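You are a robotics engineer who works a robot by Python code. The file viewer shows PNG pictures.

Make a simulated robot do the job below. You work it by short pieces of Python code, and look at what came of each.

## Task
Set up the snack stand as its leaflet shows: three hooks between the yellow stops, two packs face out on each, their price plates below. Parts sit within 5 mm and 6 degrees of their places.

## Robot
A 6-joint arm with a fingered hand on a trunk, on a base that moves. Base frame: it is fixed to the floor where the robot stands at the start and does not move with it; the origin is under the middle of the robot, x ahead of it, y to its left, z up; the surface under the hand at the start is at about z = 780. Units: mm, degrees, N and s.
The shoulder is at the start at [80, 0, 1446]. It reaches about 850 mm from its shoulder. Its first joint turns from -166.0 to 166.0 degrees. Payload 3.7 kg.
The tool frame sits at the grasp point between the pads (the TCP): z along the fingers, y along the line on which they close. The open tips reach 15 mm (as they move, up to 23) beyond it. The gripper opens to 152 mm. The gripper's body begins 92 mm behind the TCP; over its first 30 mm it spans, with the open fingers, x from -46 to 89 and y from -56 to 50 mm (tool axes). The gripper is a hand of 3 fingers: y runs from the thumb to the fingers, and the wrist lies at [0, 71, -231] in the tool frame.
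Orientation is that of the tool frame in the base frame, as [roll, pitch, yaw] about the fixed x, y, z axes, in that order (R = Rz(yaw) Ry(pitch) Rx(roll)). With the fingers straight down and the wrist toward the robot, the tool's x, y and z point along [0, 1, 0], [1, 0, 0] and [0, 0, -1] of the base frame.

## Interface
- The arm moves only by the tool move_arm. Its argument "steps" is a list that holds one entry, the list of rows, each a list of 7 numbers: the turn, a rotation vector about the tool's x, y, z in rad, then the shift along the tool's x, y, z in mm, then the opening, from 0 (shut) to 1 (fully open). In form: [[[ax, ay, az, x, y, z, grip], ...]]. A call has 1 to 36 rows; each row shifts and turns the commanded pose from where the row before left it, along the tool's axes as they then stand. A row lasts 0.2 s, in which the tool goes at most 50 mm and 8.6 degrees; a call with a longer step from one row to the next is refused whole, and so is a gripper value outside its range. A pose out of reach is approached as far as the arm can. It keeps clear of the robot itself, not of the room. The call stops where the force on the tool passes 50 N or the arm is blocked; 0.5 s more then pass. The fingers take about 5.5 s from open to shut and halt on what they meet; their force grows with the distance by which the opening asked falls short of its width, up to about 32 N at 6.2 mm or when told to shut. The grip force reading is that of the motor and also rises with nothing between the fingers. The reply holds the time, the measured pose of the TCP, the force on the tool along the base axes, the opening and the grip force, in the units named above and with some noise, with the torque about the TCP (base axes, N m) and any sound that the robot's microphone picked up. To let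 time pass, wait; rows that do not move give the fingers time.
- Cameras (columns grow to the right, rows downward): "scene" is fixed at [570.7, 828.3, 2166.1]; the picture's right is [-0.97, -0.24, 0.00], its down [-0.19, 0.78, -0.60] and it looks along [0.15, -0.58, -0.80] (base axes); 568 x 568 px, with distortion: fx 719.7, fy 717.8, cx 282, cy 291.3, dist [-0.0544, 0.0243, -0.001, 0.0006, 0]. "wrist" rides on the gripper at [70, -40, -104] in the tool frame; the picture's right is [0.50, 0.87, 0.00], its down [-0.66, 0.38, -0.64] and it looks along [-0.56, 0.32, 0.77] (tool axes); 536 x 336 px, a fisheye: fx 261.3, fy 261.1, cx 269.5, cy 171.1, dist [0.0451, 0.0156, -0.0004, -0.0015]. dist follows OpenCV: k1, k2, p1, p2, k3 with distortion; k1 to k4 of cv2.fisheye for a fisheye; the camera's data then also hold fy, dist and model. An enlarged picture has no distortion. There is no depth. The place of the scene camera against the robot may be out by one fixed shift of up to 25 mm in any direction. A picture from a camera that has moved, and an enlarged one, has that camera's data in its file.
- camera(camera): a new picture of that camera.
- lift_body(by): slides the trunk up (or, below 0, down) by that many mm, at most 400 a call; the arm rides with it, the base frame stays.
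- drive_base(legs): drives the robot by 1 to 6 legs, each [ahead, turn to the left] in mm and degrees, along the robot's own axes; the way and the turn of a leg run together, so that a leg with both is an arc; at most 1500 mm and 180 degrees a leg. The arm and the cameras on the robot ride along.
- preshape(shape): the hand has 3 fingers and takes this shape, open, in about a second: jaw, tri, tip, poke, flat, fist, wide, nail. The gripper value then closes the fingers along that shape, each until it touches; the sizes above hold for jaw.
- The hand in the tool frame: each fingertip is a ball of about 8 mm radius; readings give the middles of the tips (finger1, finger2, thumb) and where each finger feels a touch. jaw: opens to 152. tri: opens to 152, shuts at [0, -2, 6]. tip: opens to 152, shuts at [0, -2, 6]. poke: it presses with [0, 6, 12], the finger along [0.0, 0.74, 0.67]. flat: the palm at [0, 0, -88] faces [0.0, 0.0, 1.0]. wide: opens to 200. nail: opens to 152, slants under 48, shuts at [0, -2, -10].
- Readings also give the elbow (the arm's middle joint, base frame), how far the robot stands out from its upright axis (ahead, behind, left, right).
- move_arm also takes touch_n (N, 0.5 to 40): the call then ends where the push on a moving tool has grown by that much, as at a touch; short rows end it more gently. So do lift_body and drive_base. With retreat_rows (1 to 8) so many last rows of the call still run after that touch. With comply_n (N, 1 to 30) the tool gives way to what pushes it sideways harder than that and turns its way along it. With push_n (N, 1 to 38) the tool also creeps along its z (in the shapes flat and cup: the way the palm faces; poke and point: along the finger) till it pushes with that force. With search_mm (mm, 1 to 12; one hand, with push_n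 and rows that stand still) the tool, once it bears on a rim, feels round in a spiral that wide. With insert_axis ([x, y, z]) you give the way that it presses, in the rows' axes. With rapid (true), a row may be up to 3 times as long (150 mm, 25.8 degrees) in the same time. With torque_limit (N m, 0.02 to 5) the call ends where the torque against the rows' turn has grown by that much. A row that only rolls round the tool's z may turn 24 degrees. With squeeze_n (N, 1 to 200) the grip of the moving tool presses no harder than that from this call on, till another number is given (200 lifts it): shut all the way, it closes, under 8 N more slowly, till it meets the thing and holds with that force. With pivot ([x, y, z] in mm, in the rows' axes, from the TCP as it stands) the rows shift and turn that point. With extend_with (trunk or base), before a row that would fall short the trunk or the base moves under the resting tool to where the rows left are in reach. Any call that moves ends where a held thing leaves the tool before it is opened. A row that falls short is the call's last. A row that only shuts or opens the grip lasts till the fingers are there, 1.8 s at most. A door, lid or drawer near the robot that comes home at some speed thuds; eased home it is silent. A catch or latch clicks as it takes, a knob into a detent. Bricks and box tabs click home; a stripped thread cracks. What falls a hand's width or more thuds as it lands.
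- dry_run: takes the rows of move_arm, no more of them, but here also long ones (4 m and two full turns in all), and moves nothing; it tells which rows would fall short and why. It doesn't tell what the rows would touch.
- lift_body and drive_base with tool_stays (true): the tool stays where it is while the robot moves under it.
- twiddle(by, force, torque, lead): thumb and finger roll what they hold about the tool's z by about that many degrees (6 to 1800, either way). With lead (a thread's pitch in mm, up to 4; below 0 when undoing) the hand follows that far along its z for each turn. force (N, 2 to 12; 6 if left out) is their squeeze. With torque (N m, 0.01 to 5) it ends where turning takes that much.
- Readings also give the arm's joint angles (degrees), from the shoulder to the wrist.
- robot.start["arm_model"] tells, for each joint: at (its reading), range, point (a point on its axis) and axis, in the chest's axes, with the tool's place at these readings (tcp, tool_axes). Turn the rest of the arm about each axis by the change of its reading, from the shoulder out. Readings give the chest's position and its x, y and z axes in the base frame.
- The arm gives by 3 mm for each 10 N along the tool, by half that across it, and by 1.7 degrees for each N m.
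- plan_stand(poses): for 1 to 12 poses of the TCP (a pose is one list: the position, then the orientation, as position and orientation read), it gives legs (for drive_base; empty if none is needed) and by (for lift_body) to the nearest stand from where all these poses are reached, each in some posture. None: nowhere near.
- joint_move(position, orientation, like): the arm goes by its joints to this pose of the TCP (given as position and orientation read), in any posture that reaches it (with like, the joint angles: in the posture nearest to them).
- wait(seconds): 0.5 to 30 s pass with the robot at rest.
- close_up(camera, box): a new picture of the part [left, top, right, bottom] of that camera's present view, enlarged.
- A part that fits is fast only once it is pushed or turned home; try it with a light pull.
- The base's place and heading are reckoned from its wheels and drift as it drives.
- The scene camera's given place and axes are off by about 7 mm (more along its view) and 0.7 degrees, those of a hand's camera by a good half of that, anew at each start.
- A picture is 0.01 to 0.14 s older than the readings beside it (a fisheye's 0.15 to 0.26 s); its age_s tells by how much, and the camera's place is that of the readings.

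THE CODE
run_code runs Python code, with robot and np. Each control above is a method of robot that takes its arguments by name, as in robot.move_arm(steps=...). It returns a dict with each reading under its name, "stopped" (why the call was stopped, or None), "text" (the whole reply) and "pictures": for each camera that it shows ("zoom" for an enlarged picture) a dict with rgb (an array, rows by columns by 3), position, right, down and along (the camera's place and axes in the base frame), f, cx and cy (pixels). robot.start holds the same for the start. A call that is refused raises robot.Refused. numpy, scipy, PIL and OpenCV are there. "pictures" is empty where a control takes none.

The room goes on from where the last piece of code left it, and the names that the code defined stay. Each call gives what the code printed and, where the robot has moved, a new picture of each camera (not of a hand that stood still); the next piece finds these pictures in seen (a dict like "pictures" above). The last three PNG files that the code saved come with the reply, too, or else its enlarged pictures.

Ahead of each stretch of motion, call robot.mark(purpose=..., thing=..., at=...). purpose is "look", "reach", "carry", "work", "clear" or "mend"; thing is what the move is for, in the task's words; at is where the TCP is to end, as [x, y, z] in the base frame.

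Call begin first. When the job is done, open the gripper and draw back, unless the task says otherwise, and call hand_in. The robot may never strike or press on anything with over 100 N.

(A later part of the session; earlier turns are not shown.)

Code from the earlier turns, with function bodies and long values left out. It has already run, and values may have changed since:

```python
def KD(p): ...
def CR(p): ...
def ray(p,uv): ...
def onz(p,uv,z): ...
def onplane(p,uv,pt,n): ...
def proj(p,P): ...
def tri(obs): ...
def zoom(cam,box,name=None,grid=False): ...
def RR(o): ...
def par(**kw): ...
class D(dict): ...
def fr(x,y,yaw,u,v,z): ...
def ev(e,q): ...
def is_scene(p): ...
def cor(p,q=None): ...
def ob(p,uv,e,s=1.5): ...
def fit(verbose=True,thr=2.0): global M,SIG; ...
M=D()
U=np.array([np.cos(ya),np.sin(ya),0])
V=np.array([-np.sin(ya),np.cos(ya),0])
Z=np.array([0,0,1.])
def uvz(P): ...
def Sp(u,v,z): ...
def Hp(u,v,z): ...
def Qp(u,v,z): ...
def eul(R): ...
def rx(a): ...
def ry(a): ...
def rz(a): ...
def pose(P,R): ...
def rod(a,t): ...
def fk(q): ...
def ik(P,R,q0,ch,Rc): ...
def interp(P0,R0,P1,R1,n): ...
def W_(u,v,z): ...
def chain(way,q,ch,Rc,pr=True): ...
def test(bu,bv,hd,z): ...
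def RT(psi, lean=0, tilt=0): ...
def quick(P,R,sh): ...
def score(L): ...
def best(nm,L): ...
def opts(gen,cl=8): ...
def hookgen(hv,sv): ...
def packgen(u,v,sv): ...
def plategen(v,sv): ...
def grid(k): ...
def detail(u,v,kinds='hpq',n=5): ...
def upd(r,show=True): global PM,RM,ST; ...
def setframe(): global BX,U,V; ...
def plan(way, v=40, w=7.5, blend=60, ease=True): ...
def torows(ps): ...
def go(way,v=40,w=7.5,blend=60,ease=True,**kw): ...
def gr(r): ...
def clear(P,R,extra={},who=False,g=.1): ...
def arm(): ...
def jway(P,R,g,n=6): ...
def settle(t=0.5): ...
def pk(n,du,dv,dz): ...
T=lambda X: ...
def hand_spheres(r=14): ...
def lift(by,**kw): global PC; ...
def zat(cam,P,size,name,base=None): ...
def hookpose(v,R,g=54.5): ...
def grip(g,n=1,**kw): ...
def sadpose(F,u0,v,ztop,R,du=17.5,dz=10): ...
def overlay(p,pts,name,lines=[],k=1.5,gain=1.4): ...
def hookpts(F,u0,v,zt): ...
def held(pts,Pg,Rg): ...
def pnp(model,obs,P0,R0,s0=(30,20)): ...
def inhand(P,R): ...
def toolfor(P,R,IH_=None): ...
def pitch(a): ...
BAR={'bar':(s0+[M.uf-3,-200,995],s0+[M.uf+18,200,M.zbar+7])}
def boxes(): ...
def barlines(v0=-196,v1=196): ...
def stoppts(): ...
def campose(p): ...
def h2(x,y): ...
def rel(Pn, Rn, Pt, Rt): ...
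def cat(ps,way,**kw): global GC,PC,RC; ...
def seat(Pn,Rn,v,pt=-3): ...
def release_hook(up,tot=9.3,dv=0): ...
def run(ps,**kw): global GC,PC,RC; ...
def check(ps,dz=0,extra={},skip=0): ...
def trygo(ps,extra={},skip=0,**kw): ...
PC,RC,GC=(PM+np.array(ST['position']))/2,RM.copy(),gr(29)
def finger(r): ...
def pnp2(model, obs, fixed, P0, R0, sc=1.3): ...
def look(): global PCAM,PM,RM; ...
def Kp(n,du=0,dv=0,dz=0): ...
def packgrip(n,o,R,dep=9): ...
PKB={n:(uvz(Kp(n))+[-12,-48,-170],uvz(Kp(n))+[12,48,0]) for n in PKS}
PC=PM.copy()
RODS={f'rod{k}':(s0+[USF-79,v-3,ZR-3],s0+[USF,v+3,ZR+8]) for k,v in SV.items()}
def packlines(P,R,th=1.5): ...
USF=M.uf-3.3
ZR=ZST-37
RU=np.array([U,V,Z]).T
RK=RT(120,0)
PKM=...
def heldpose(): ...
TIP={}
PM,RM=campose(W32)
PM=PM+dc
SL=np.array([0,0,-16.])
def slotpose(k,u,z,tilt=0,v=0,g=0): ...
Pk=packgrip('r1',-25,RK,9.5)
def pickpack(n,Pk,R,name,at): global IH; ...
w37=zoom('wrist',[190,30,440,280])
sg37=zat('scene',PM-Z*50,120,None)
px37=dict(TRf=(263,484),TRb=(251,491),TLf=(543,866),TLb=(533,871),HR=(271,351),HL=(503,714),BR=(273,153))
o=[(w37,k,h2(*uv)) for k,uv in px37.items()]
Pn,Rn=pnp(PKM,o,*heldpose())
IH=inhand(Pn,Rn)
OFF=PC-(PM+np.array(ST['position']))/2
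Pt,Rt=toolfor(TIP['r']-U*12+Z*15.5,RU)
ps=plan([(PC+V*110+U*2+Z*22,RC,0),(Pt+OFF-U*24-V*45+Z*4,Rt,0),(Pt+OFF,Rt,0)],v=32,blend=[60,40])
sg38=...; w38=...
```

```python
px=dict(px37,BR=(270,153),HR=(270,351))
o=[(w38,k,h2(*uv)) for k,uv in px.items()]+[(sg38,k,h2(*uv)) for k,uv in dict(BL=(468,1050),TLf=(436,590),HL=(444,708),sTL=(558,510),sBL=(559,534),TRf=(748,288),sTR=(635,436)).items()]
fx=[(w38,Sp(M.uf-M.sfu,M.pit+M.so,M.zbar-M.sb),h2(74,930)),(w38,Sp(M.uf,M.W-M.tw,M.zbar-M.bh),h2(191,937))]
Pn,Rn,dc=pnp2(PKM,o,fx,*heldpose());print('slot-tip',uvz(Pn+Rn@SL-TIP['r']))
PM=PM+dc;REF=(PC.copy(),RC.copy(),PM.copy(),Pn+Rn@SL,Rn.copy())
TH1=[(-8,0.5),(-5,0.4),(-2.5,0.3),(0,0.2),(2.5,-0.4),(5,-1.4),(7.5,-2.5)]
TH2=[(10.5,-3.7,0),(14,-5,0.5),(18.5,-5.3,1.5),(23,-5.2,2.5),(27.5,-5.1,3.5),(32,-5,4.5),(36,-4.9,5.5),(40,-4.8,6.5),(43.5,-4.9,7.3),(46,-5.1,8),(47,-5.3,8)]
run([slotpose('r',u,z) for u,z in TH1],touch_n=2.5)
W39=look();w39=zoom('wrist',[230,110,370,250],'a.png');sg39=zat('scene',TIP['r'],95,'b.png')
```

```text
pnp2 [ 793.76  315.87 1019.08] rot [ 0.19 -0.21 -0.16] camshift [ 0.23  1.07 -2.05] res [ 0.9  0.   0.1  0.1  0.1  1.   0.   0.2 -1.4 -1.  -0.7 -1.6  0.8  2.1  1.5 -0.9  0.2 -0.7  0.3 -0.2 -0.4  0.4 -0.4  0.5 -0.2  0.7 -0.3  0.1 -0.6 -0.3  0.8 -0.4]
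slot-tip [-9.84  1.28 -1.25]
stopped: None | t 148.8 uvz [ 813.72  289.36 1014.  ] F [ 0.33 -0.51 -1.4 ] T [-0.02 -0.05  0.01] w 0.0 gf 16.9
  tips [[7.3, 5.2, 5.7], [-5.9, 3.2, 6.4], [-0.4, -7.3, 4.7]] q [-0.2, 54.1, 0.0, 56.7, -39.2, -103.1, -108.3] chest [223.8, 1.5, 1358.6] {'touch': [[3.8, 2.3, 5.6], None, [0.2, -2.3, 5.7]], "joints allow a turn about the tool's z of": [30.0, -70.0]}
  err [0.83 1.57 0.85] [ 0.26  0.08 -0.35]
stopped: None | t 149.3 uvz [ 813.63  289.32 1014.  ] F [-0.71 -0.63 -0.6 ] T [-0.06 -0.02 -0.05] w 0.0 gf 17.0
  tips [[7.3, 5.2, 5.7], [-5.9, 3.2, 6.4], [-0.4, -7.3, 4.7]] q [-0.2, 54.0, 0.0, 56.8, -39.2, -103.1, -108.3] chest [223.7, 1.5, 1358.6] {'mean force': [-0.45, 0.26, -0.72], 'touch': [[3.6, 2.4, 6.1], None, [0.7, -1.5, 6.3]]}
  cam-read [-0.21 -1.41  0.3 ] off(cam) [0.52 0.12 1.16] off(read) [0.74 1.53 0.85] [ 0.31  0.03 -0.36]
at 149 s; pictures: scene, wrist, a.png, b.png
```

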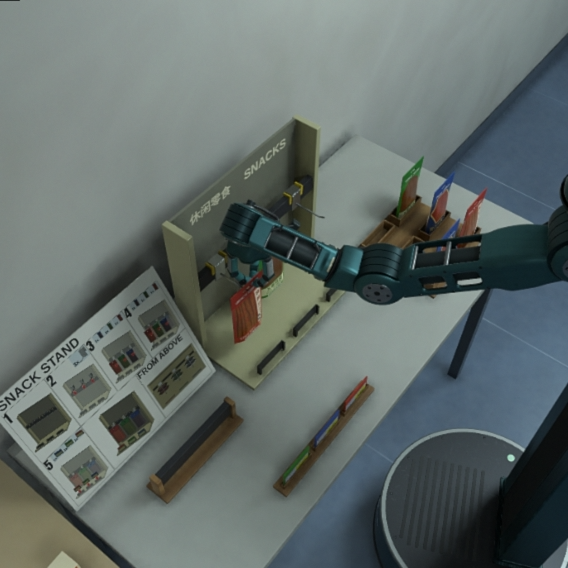

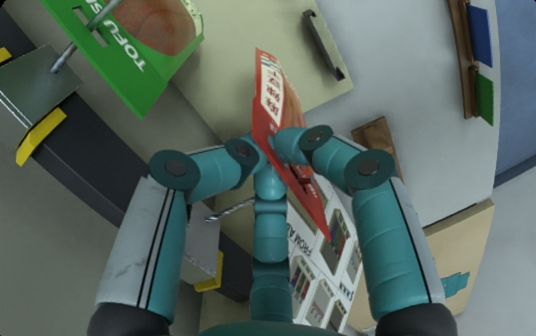

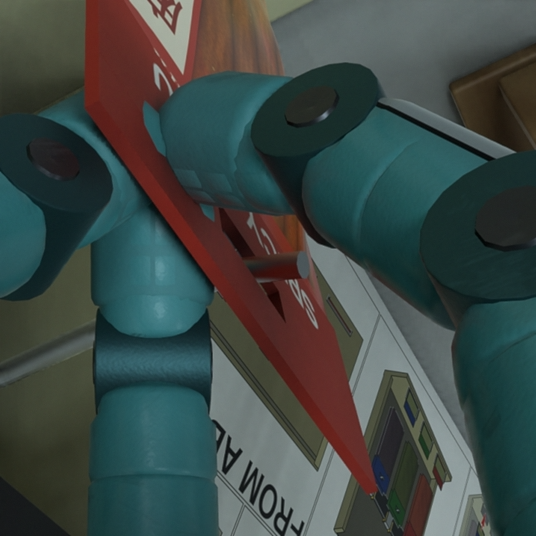

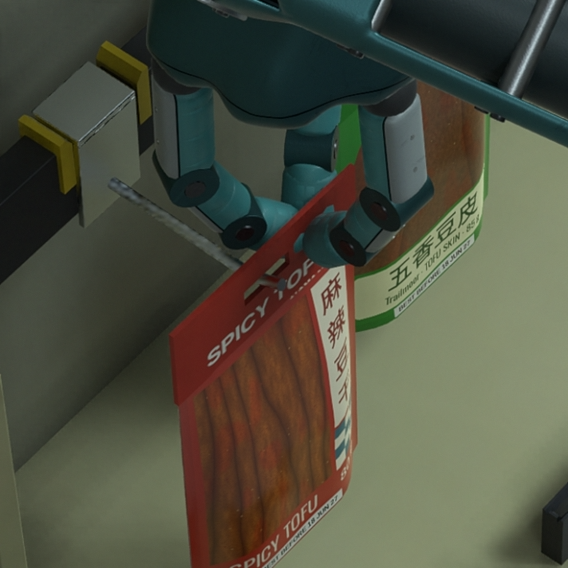

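```python
r=run([slotpose('r',u,z-0.4,t,0.3) for u,z,t in TH2],touch_n=2.5)
if not r['bad']:
    robot.mark(purpose='clear',thing='red pack',at=list(PC+Z*34-U*2))
    run([(PC,RC,gr(17))])
    Pk=packgrip('b1',25,RK,9.5)
    robot.mark(purpose='reach',thing='blue pack',at=list(Pk))
    ps=plan([(PC+Z*34-U*2,RC,gr(17)),(W_(745,90,1025),RT(128,2,3),gr(21)),(Pk+Z*35,RK,gr(21))],v=40,blend=[8,150])
    if trygo(ps,{**BAR,**PKB,**RODS}):
        W40=look();w40=zoom('wrist',[150,0,400,250]);overlay(w40,[],'a.png',packlines(Kp('b1'),RU,1),k=2);sg40=zat('scene',TIP['r']-Z*40+U*40,110,None);overlay(sg40,[TIP['r']],'b.png',packlines(Sp(USF-30,M.pit,ZR+14),RU,1),k=2)
```

```text
stopped: None | t 151.9 uvz [ 851.98  290.28 1010.8 ] F [ 1.08  0.03 -1.4 ] T [-0.03 -0.03  0.02] w 0.0 gf 16.5
  tips [[7.3, 5.2, 5.7], [-5.9, 3.2, 6.4], [-0.4, -7.3, 4.7]] q [0.0, 55.3, 0.0, 52.0, -41.2, -94.3, -102.7] chest [223.6, 1.4, 1358.6] {'touch': [[4.5, 1.7, 5.9], None, [2.4, -1.9, 4.9]], "joints allow a turn about the tool's z of": [30.0, -60.0]}
  err [1.18 2.18 0.6 ] [0.23 0.42 0.02]
stopped: None | t 153.3 uvz [ 850.47  289.74 1011.3 ] F [-0.41 -0.83  0.4 ] T [-0.02 -0.02  0.01] w 18.1 gf 0.1
  tips [[16.9, 9.5, 6.0], [-13.7, 8.5, 5.8], [-0.1, -17.0, 6.2]] q [0.0, 55.2, 0.0, 52.4, -41.2, -94.4, -102.9] chest [223.2, 1.3, 1358.6] {'mean force': [-0.16, 0.09, -0.13], 'touch': [None, [-22.4, 17.4, 6.3], None], "joints allow a turn about the tool's z of": [30.0, -60.0]}
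  err [-0.33  1.64  1.1 ] [0.23 0.42 0.02]
rows 15 ikerr 0.0 margin (8.8, 7) minelbow 55 clear (4.2, 'rodr', 7, 0) elbowz 1039 qend [  56.   16.  124.  -18. -102. -162.]
every row is in reach
stopped: None | t 156.7 uvz [ 584.91 -114.35  984.5 ] F [-0.29  0.42  0.1 ] T [ 0.02 -0.   -0.03] w 26.1 gf 0.1
  tips [[17.4, 11.3, 5.5], [-18.3, 11.0, 6.5], [-0.1, -21.1, 6.2]] q [56.3, 15.7, 0.0, 123.8, -17.5, -102.4, -162.4] chest [223.2, 1.3, 1358.6] {"joints allow a turn about the tool's z of": [40.0, -10.0]}
  err [ 0.22 -0.37  0.63] [0.16 0.32 0.01]
stopped: None | t 157.2 uvz [ 585.29 -113.97  984.6 ] F [-0.21  0.24 -0.8 ] T [ 0.02 -0.01 -0.02] w 26.1 gf 0.1
  tips [[17.4, 11.3, 5.5], [-18.3, 11.0, 6.5], [-0.1, -21.1, 6.2]] q [56.2, 15.7, 0.0, 123.8, -17.7, -102.4, -162.4] chest [223.3, 1.3, 1358.6] {'mean force': [0.15, 0.14, 0.34]}
  cam-read [-0.42 -1.49  0.72] off(cam) [ 0.18 -1.48  1.46] off(read) [0.6  0.01 0.73] [ 0.06  0.22 -0.01]
at 157 s; pictures: scene, wrist, a.png, b.png
```

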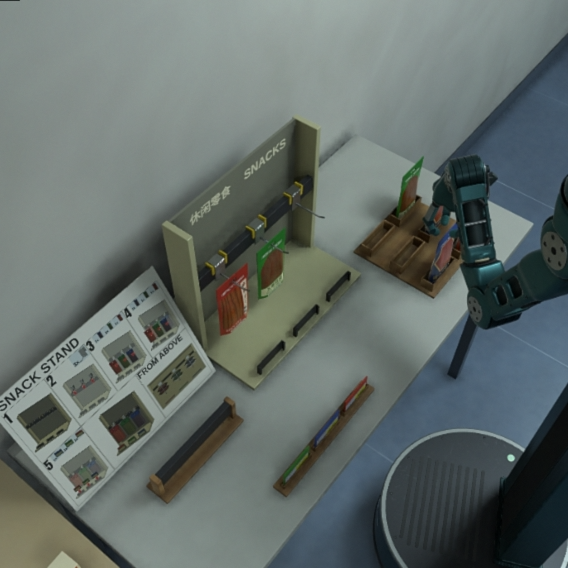

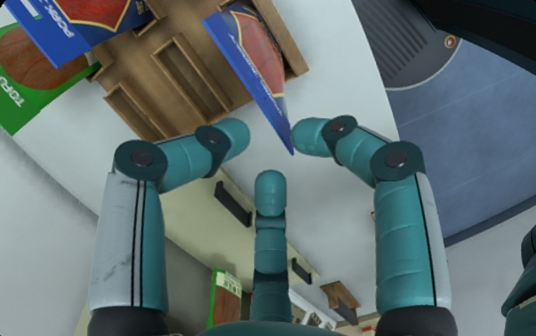

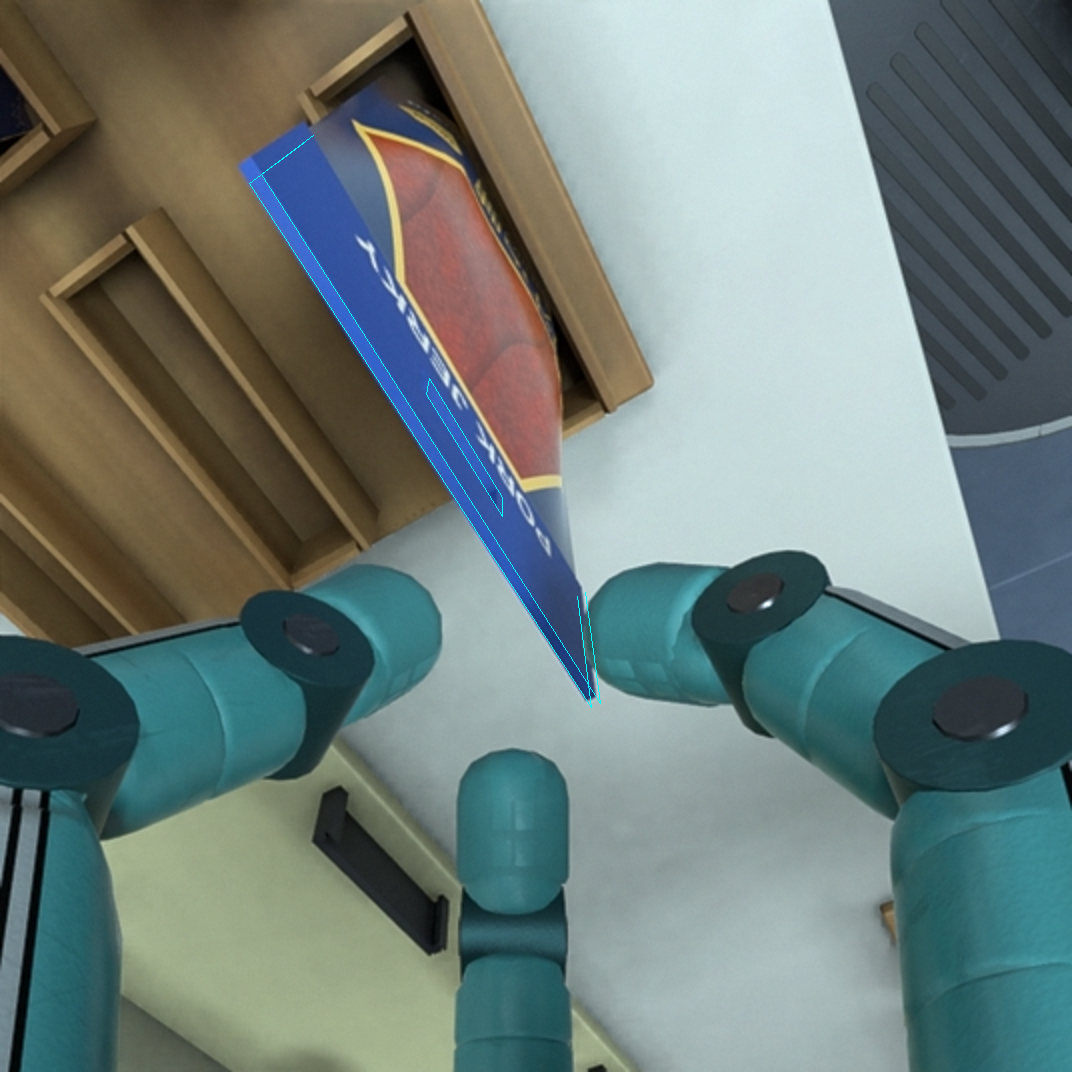

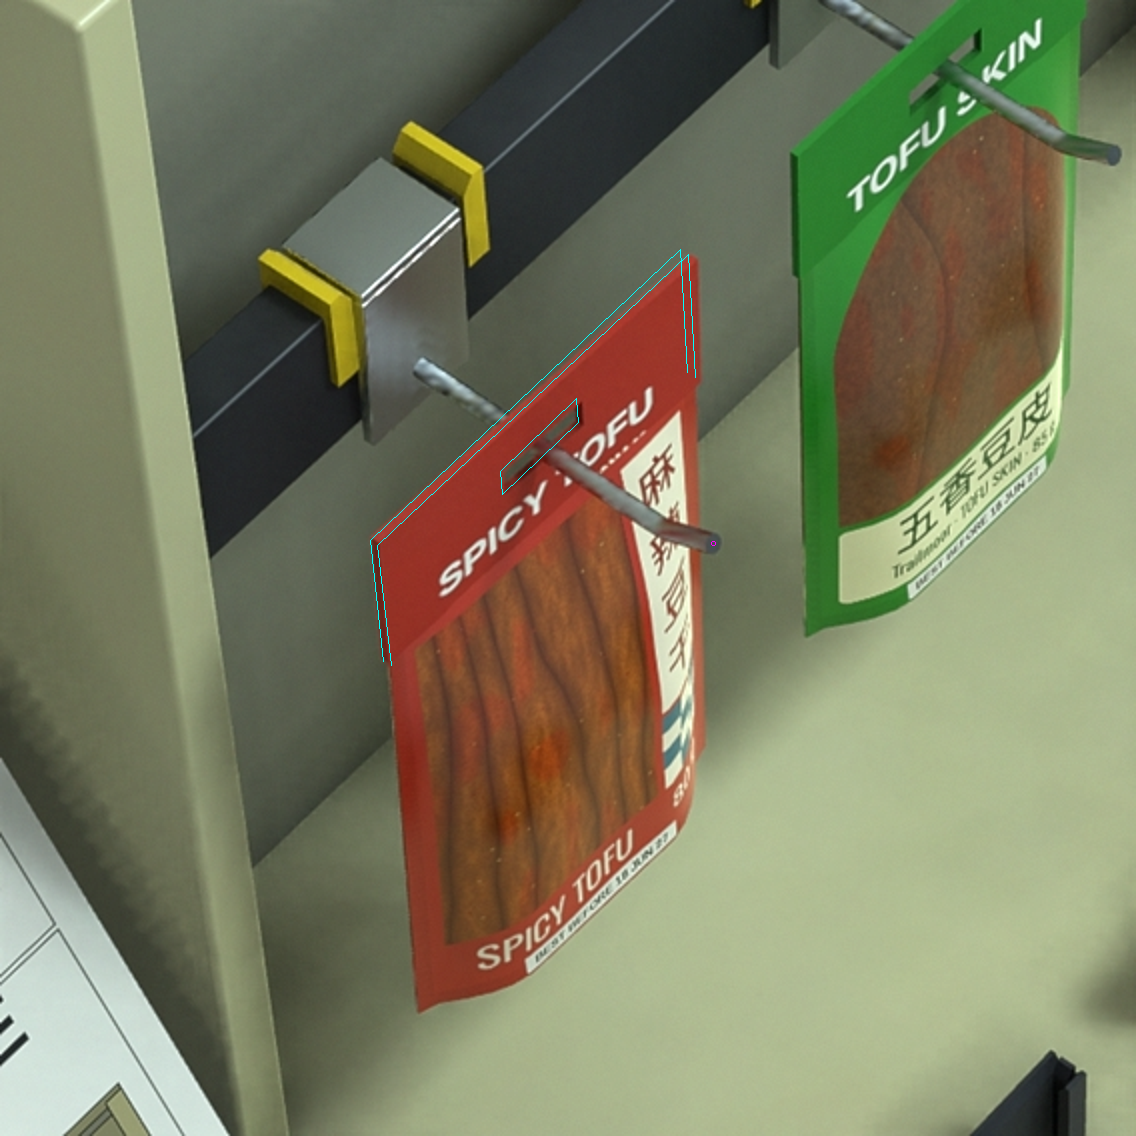

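```python
Pk=packgrip('b1',24.5,RK,8.5)
pickpack('b1',Pk,RK,'blue pack',Sp(USF-30,-M.pit+25,ZR+11))
W41=look();w41=zoom('wrist',[110,0,360,250]);overlay(w41,[],'a.png',packlines(*heldpose(),1),k=2)
```

```text
stopped: None | t 158.6 uvz [ 583.27 -113.32  949.9 ] F [-0.47  0.34 -0.6 ] T [0.03 0.03 0.03] w 26.1 gf 0.2
  tips [[17.4, 11.3, 5.5], [-18.3, 11.0, 6.5], [-0.1, -21.1, 6.2]] q [56.2, 12.0, 0.0, 120.1, -17.3, -95.4, -160.1] chest [223.4, 1.3, 1358.6] {"joints allow a turn about the tool's z of": [50.0, -10.0]}
  err [-1.04  0.43  1.13] [0.16 0.32 0.01]
stopped: None | t 160.4 uvz [ 582.99 -113.44  949.9 ] F [0.39 0.6  0.1 ] T [-0.   -0.02  0.01] w 1.7 gf 17.0
  tips [[8.0, 5.2, 6.1], [-6.1, 2.7, 5.6], [-0.4, -6.9, 5.0]] q [56.3, 12.0, 0.0, 120.1, -17.3, -95.4, -160.2] chest [223.4, 1.3, 1358.6] {'mean force': [0.05, 0.15, 0.08], 'touch': [[4.7, 2.6, 5.6], None, None], "joints allow a turn about the tool's z of": [50.0, -10.0]}
  err [-1.31  0.31  1.13] [0.11 0.41 0.01]
stopped: None | t 160.9 uvz [ 583.12 -113.49  949.9 ] F [-0.17  0.14 -0.1 ] T [-0.01 -0.03 -0.01] w 1.7 gf 16.7
  tips [[8.0, 5.2, 6.1], [-6.1, 2.7, 5.6], [-0.4, -6.9, 5.0]] q [56.3, 12.0, 0.0, 120.1, -17.3, -95.4, -160.2] chest [223.4, 1.2, 1358.6] {'mean force': [-0.04, 0.0, 0.0], 'touch': [[4.3, 1.8, 6.2], None, None]}
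stopped: None | t 162.5 uvz [ 583.92 -112.82  999.7 ] F [ 0.04 -0.09 -1.7 ] T [ 0.02 -0.01 -0.01] w 1.7 gf 16.8
  tips [[8.0, 5.2, 6.1], [-6.1, 2.7, 5.6], [-0.4, -6.9, 5.0]] q [56.2, 17.4, 0.0, 125.1, -18.0, -105.2, -163.3] chest [223.5, 1.2, 1358.6] {'touch': [[3.9, 1.6, 6.1], None, None], "joints allow a turn about the tool's z of": [30.0, -10.0]}
  err [-0.38  0.93  2.93] [0.16 0.32 0.01]
stopped: None | t 163.0 uvz [ 583.98 -112.69  999.5 ] F [ 0.32  0.03 -1.5 ] T [ 0.04 -0.01 -0.02] w 1.7 gf 17.0
  tips [[8.0, 5.2, 6.1], [-6.1, 2.7, 5.6], [-0.4, -6.9, 5.0]] q [56.2, 17.4, 0.0, 125.0, -18.0, -105.2, -163.3] chest [223.5, 1.2, 1358.6] {'mean force': [-0.02, 0.08, -1.3], 'touch': [[4.1, 2.5, 6.0], None, None]}
  cam-read [ 1.07 -1.07 -0.96] off(cam) [ 0.75 -0.01  1.77] off(read) [-0.33  1.06  2.73] [0.17 0.24 0.  ]
at 163 s; pictures: scene, wrist, a.png
```

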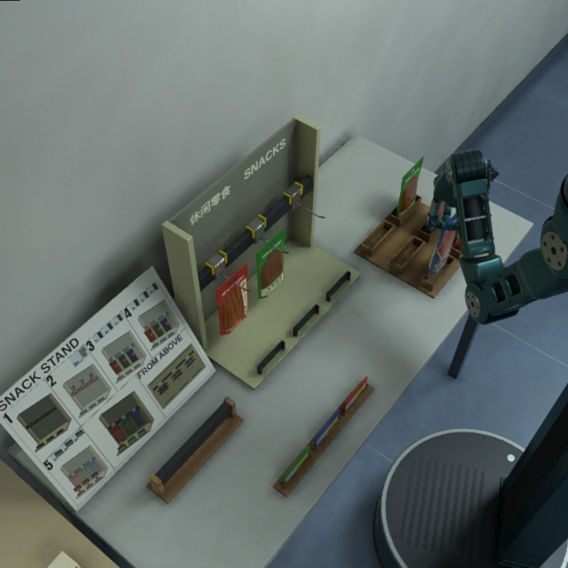

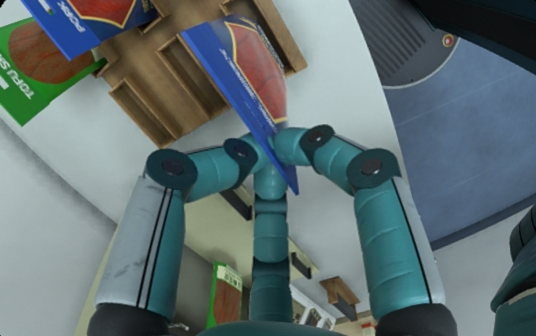

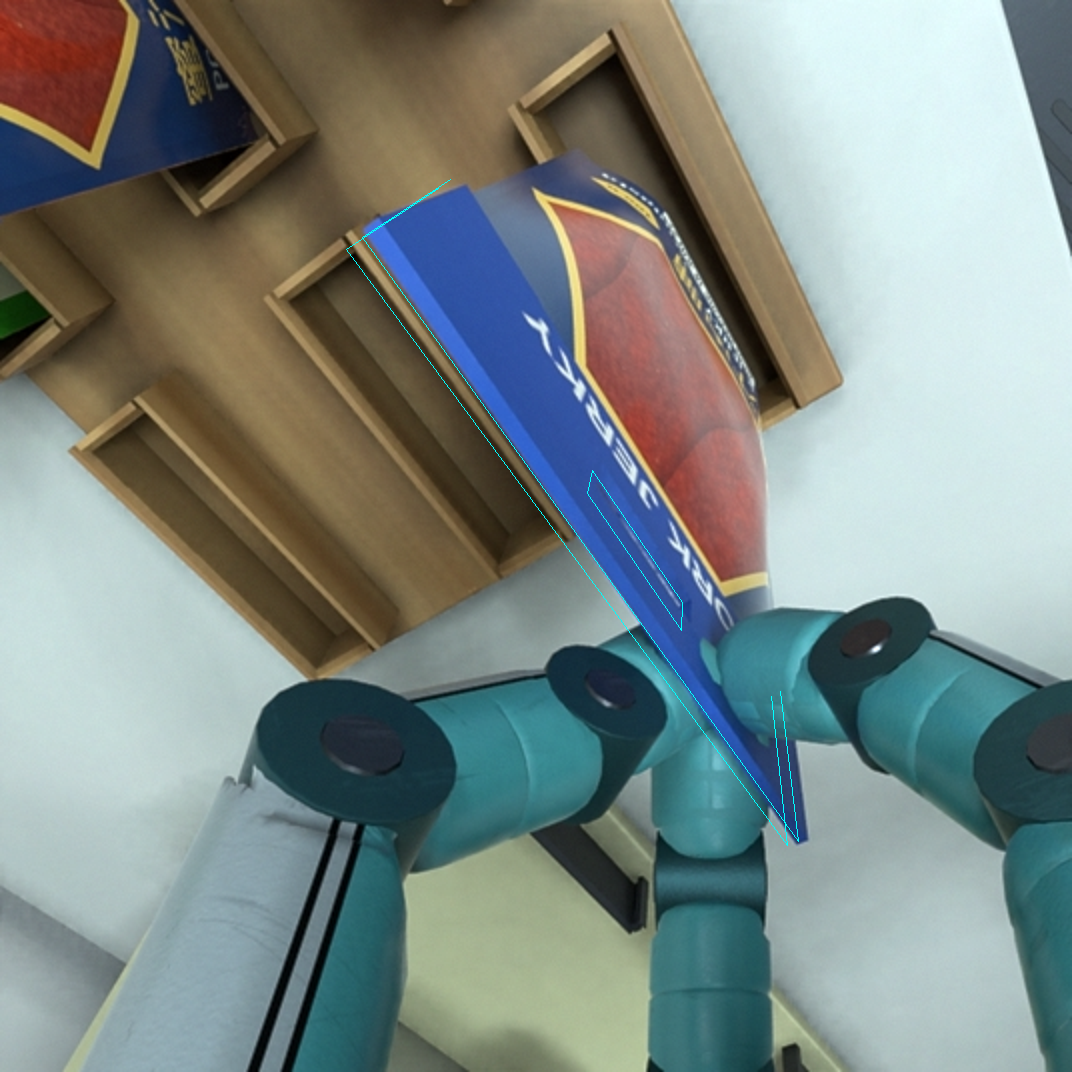

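```python
px41=dict(TRf=(378,217),TRb=(362,229),TLf=(809,838),TLb=(798,844),HR=(467,184),BR=(579,150))
Pn,Rn=pnp(PKM,[(w41,k,h2(*uv)) for k,uv in px41.items()],*heldpose());IH=inhand(Pn,Rn)
print('pinch',Rn.T@(PM+RM@[0,0,6]-Pn))
OFF=PC-(PM+np.array(ST['position']))/2;OFF[2]=-1.2
Pt,Rt=toolfor(TIP['b']-U*13+Z*16.5,RU)
ps=plan([(Pt+OFF-U*45-V*15+Z*2,Rt,0),(Pt+OFF,Rt,0)],v=28,blend=[40])
if trygo(ps,{**BAR,**RODS},squeeze_n=22):
    W42=look();w42=zoom('wrist',[110,0,360,250]);overlay(w42,[TIP['b']],'a.png',packlines(*heldpose(),1),k=2);sg42=zat('scene',TIP['b']-Z*40,110,None);overlay(sg42,[TIP['b']],'b.png',packlines(*heldpose(),1),k=2)
```

```text
pnp [ 582.42 -139.76  999.43] rot(u,v,z) [ 2.87 -1.05  0.44] res [-0.1  0.2  0.4  0.1  0.1  0.3 -0.1 -0.3 -0.6 -0.4  0.2  0.2] sig [0.16 0.12 0.33 0.16 0.16 0.17]
pinch [ 2.67 25.63 -8.24]
rows 13 ikerr 0.0 margin (6.8, 6) minelbow 84 clear (6.4, 'rodb', 14, 12) elbowz 1043 qend [  20.   42.   84.  -39. -103. -134.]
every row is in reach
stopped: None | t 166.0 uvz [ 793.08   79.78 1020.9 ] F [-0.32 -0.03 -0.9 ] T [-0.01 -0.04 -0.02] w 2.0 gf 21.8
  tips [[7.6, 5.1, 5.2], [-5.0, 3.2, 4.9], [-0.2, -5.8, 4.8]] q [20.1, 41.7, 0.0, 83.4, -38.7, -102.6, -133.3] chest [223.7, 1.2, 1358.6] {'touch': [[4.3, 2.4, 4.9], None, None], "joints allow a turn about the tool's z of": [30.0, -40.0]}
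  err [ 0.03  0.45 -0.05] [ 0.11  0.23 -0.12]
stopped: None | t 166.5 uvz [ 792.8    79.66 1021.  ] F [ 0.43 -0.25 -0.8 ] T [0.03 0.01 0.  ] w 2.0 gf 22.3
  tips [[7.6, 5.1, 5.2], [-5.0, 3.2, 4.9], [-0.2, -5.8, 4.8]] q [20.1, 41.6, 0.0, 83.6, -38.7, -102.5, -133.3] chest [223.7, 1.3, 1358.6] {'mean force': [0.48, -0.09, -1.01], 'touch': [[4.8, 2.5, 4.7], None, None]}
  cam-read [ 1.59 -0.38  0.64] off(cam) [ 1.35 -0.05  0.68] off(read) [-0.24  0.33  0.05] [ 0.26  0.02 -0.15]
at 167 s; pictures: scene, wrist, a.png, b.png
```

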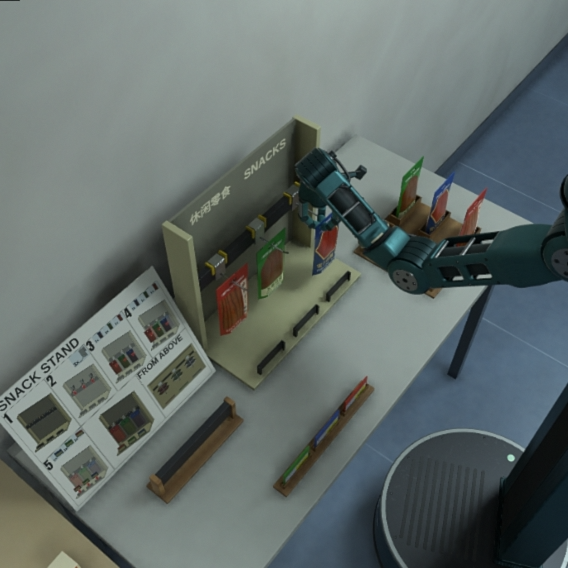

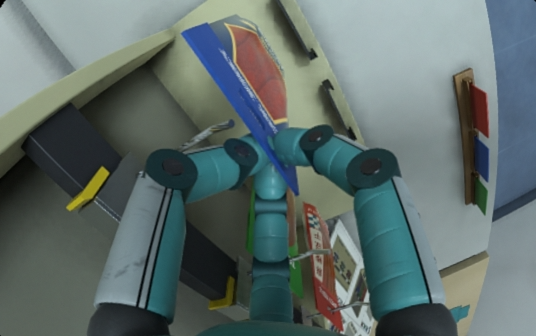

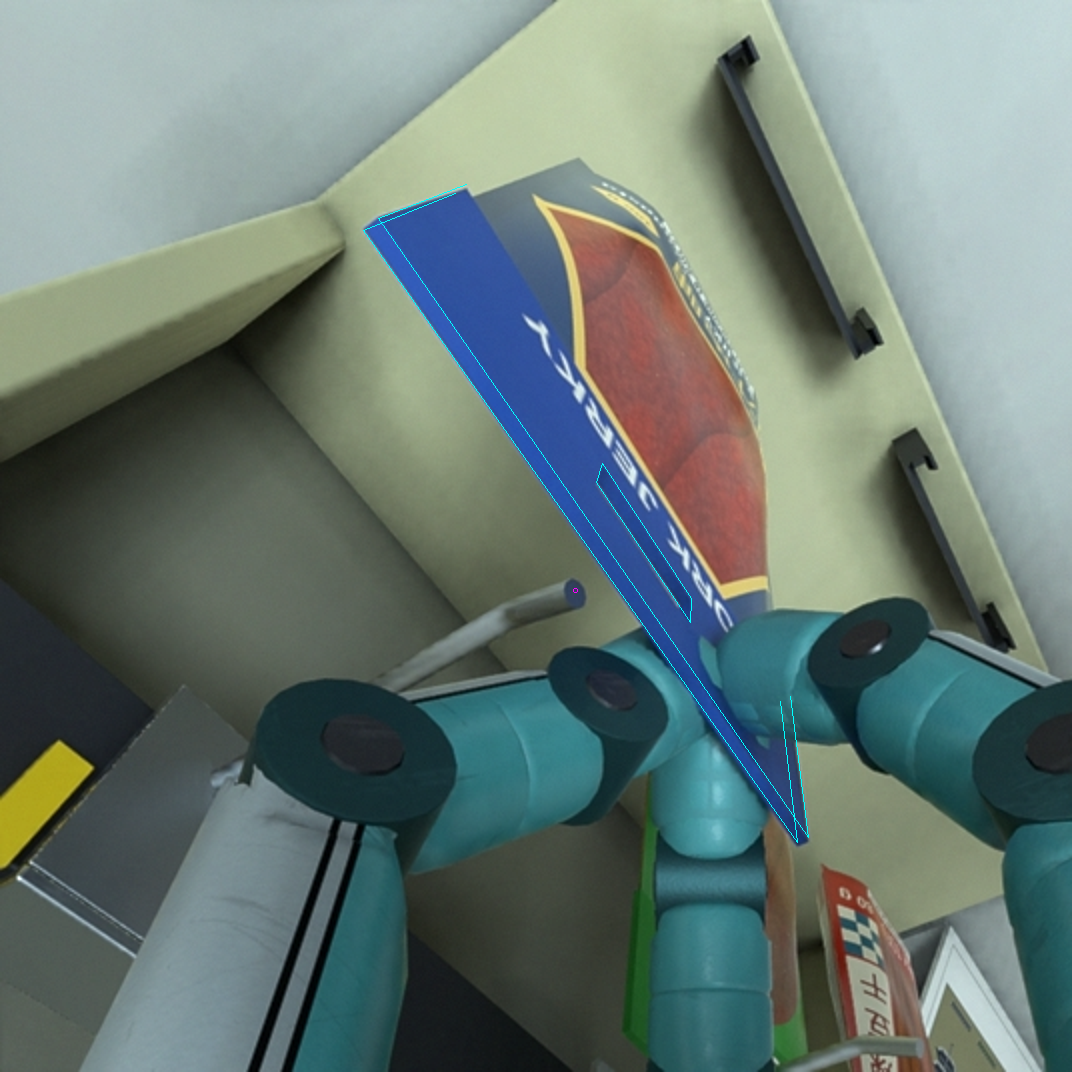

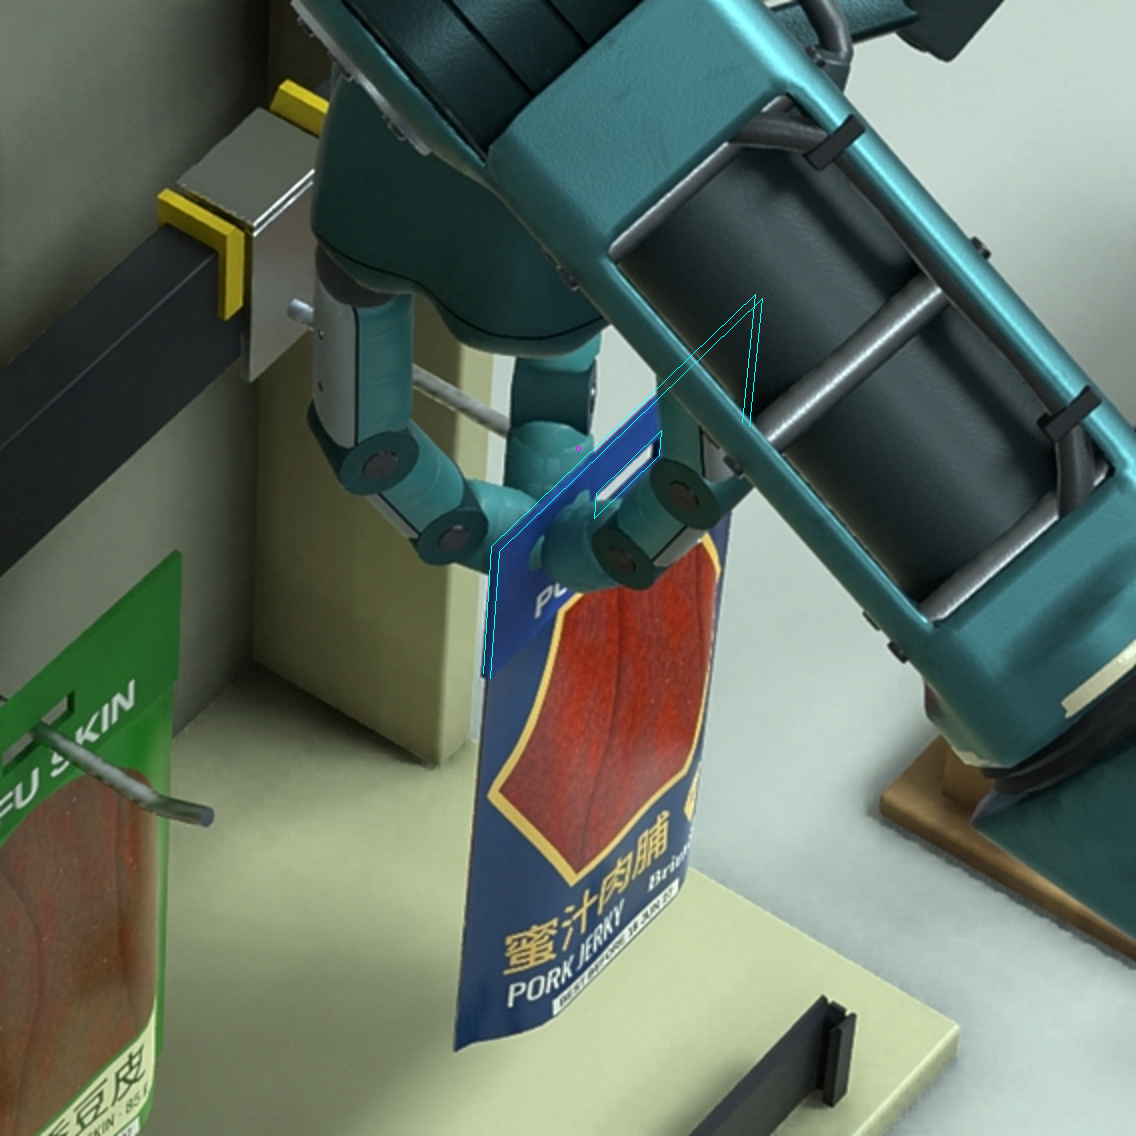

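```python
px=dict(px41,BR=(579,157),HR=(468,188))
o=[(w42,k,h2(*uv)) for k,uv in px.items()]+[(sg42,k,h2(*uv)) for k,uv in dict(BL=(455,1052),TLf=(499,551),HL=(488,681),sTL=(596,496),sTR=(661,432)).items()]
fx=[(w42,TIP['b'],h2(575,594)),(w42,Sp(M.uf-M.sfu,-M.pit-M.so,M.zbar-M.sb),h2(59,740)),(w42,Sp(M.uf-M.sfu,-M.pit-M.si,M.zbar-M.sb),h2(95,767))]
Pn,Rn,dc=pnp2(PKM,o,fx,*heldpose());print('slot-tip',uvz(Pn+Rn@SL-TIP['b']))
PM=PM+dc;REF=(PC.copy(),RC.copy(),PM.copy(),Pn+Rn@SL,Rn.copy())
run([slotpose('b',u,z) for u,z in TH1],touch_n=2.5)
W43=look();w43=zoom('wrist',[160,40,340,220],'a.png')
```

```text
pnp2 [ 791.73   53.27 1022.29] rot [ 0.96 -0.31 -0.05] camshift [ 0.1   0.05 -1.36] res [-0.3 -0.4  0.2 -0.5 -0.   1.  -0.3  0.5 -0.9 -0.4  0.6  1.9  2.  -1.7 -0.3  1.5 -0.   0.  -0.5  0.7 -0.3  1.4 -0.3 -0.2  1.4 -0.2  0.  -0.6]
slot-tip [-11.63  -0.41  -1.6 ]
stopped: None | t 168.4 uvz [ 811.95   79.96 1019.9 ] F [-0.07  0.41 -0.8 ] T [ 0.04 -0.01  0.03] w 2.0 gf 22.1
  tips [[7.6, 5.1, 5.2], [-5.0, 3.2, 4.9], [-0.2, -5.8, 4.8]] q [19.7, 45.0, 0.0, 76.2, -39.3, -99.8, -131.2] chest [223.8, 1.2, 1358.6] {'touch': [[3.9, 1.8, 5.5], None, None], "joints allow a turn about the tool's z of": [40.0, -40.0]}
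  err [-0.28 -0.01  0.29] [ 0.29  0.28 -0.25]
stopped: None | t 168.9 uvz [ 811.87   80.15 1020.1 ] F [-0.34  0.29 -0.6 ] T [0.03 0.03 0.04] w 2.0 gf 22.1
  tips [[7.6, 5.1, 5.2], [-5.0, 3.2, 4.9], [-0.2, -5.8, 4.8]] q [19.7, 45.0, 0.0, 76.3, -39.3, -99.8, -131.3] chest [223.7, 1.3, 1358.6] {'mean force': [0.34, 0.19, -1.03], 'touch': [[4.0, 1.8, 5.8], None, None]}
  cam-read [ 1.13 -0.47  1.21] off(cam) [ 0.77 -0.29  1.69] off(read) [-0.36  0.18  0.49] [ 0.29  0.16 -0.23]
at 169 s; pictures: scene, wrist, a.png
```

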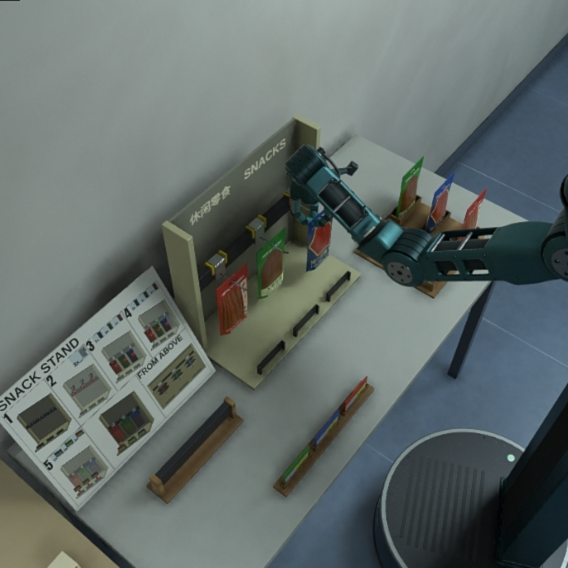

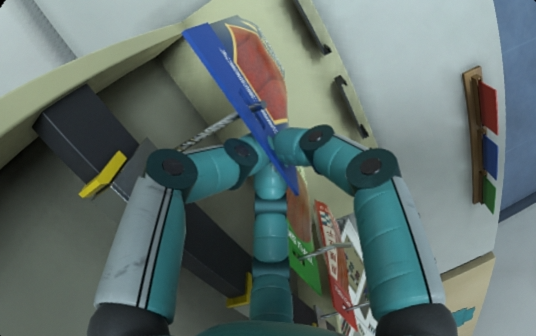

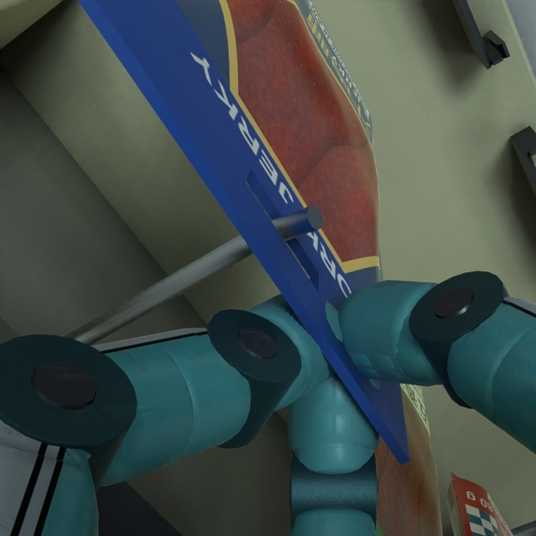

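```python
r=run([slotpose('b',u,z-0.7-2.0*u/47,t,0.3) for u,z,t in TH2],touch_n=2.5)
if not r['bad']:
    robot.mark(purpose='clear',thing='blue pack',at=list(PC+Z*34-U*2))
    run([(PC,RC,gr(17))])
    Pk=packgrip('g2',24.5,RK,8)
    robot.mark(purpose='reach',thing='second green pack',at=list(Pk))
    PKB={n:b for n,b in PKB.items() if n[1]=='2'}
    ps=plan([(PC+Z*34-U*2,RC,gr(17)),(W_(795,0,1035),RT(120,0,4),gr(21)),(Pk+Z*35,RK,gr(21))],v=36,blend=[8,100])
    if trygo(ps,{**BAR,**PKB,**RODS}):
        W44=look();w44=zoom('wrist',[150,0,400,250]);overlay(w44,[],'a.png',packlines(Kp('g2'),RU,1),k=2);sg44=zat('scene',TIP['b']-Z*40+U*40+V*30,110,None);overlay(sg44,[TIP['b'],TIP['g']],'b.png',packlines(Sp(USF-30,-M.pit,ZR+14),RU,1),k=2)
```

```text
stopped: None | t 171.5 uvz [ 849.89   80.85 1015.3 ] F [ 0.21  0.53 -0.7 ] T [0.04 0.01 0.02] w 2.0 gf 22.3
  tips [[7.6, 5.1, 5.2], [-5.0, 3.2, 4.9], [-0.2, -5.8, 4.8]] q [19.7, 45.4, 0.0, 72.7, -39.2, -91.1, -124.5] chest [223.7, 1.4, 1358.6] {'touch': [[3.8, 1.3, 6.1], None, None], "joints allow a turn about the tool's z of": [70.0, -40.0]}
  err [0.08 0.58 0.94] [ 0.12  0.26 -0.13]
stopped: None | t 172.6 uvz [ 849.77   80.37 1015.5 ] F [-0.26  0.1   0.5 ] T [0.01 0.   0.  ] w 19.2 gf 0.1
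  tips [[16.0, 9.4, 6.0], [-14.8, 8.9, 5.6], [0.3, -17.4, 5.5]] q [19.7, 45.4, 0.0, 72.8, -39.2, -91.1, -124.5] chest [223.6, 1.3, 1358.6] {'mean force': [-0.03, -0.06, -0.59], "joints allow a turn about the tool's z of": [70.0, -40.0]}
  err [-0.04  0.1   1.14] [ 0.03  0.21 -0.23]
rows 13 ikerr 0.0 margin (17.9, 3) minelbow 57 clear (4.7, 'rodb', 14, 0) elbowz 1121 qend [  58.   50.   57.  -17.  -72. -154.]
every row is in reach
stopped: None | t 175.8 uvz [ 762.73 -244.72  986.4 ] F [-0.66 -0.5  -0.2 ] T [ 0.02 -0.    0.02] w 25.0 gf 0.1
  tips [[17.9, 9.6, 5.7], [-17.8, 9.9, 5.7], [-0.5, -21.2, 5.9]] q [57.7, 50.9, 0.0, 56.8, -17.2, -71.8, -154.3] chest [223.4, 1.2, 1358.6] {"joints allow a turn about the tool's z of": [40.0, -10.0]}
  err [-1.77  1.39  1.03] [0.02 0.36 0.21]
stopped: None | t 176.3 uvz [ 762.84 -244.24  986.5 ] F [-0.77 -0.22  0.4 ] T [ 0.01  0.01 -0.02] w 25.0 gf 0.0
  tips [[17.9, 9.6, 5.7], [-17.8, 9.9, 5.7], [-0.5, -21.2, 5.9]] q [57.6, 50.8, 0.0, 57.0, -17.3, -71.9, -154.3] chest [223.4, 1.2, 1358.6] {'mean force': [-0.11, 0.32, -0.04]}
  cam-read [ 1.97 -1.8  -0.36] off(cam) [0.31 0.08 0.78] off(read) [-1.65  1.88  1.13] [0.08 0.36 0.12]
at 176 s; pictures: scene, wrist, a.png, b.png
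```

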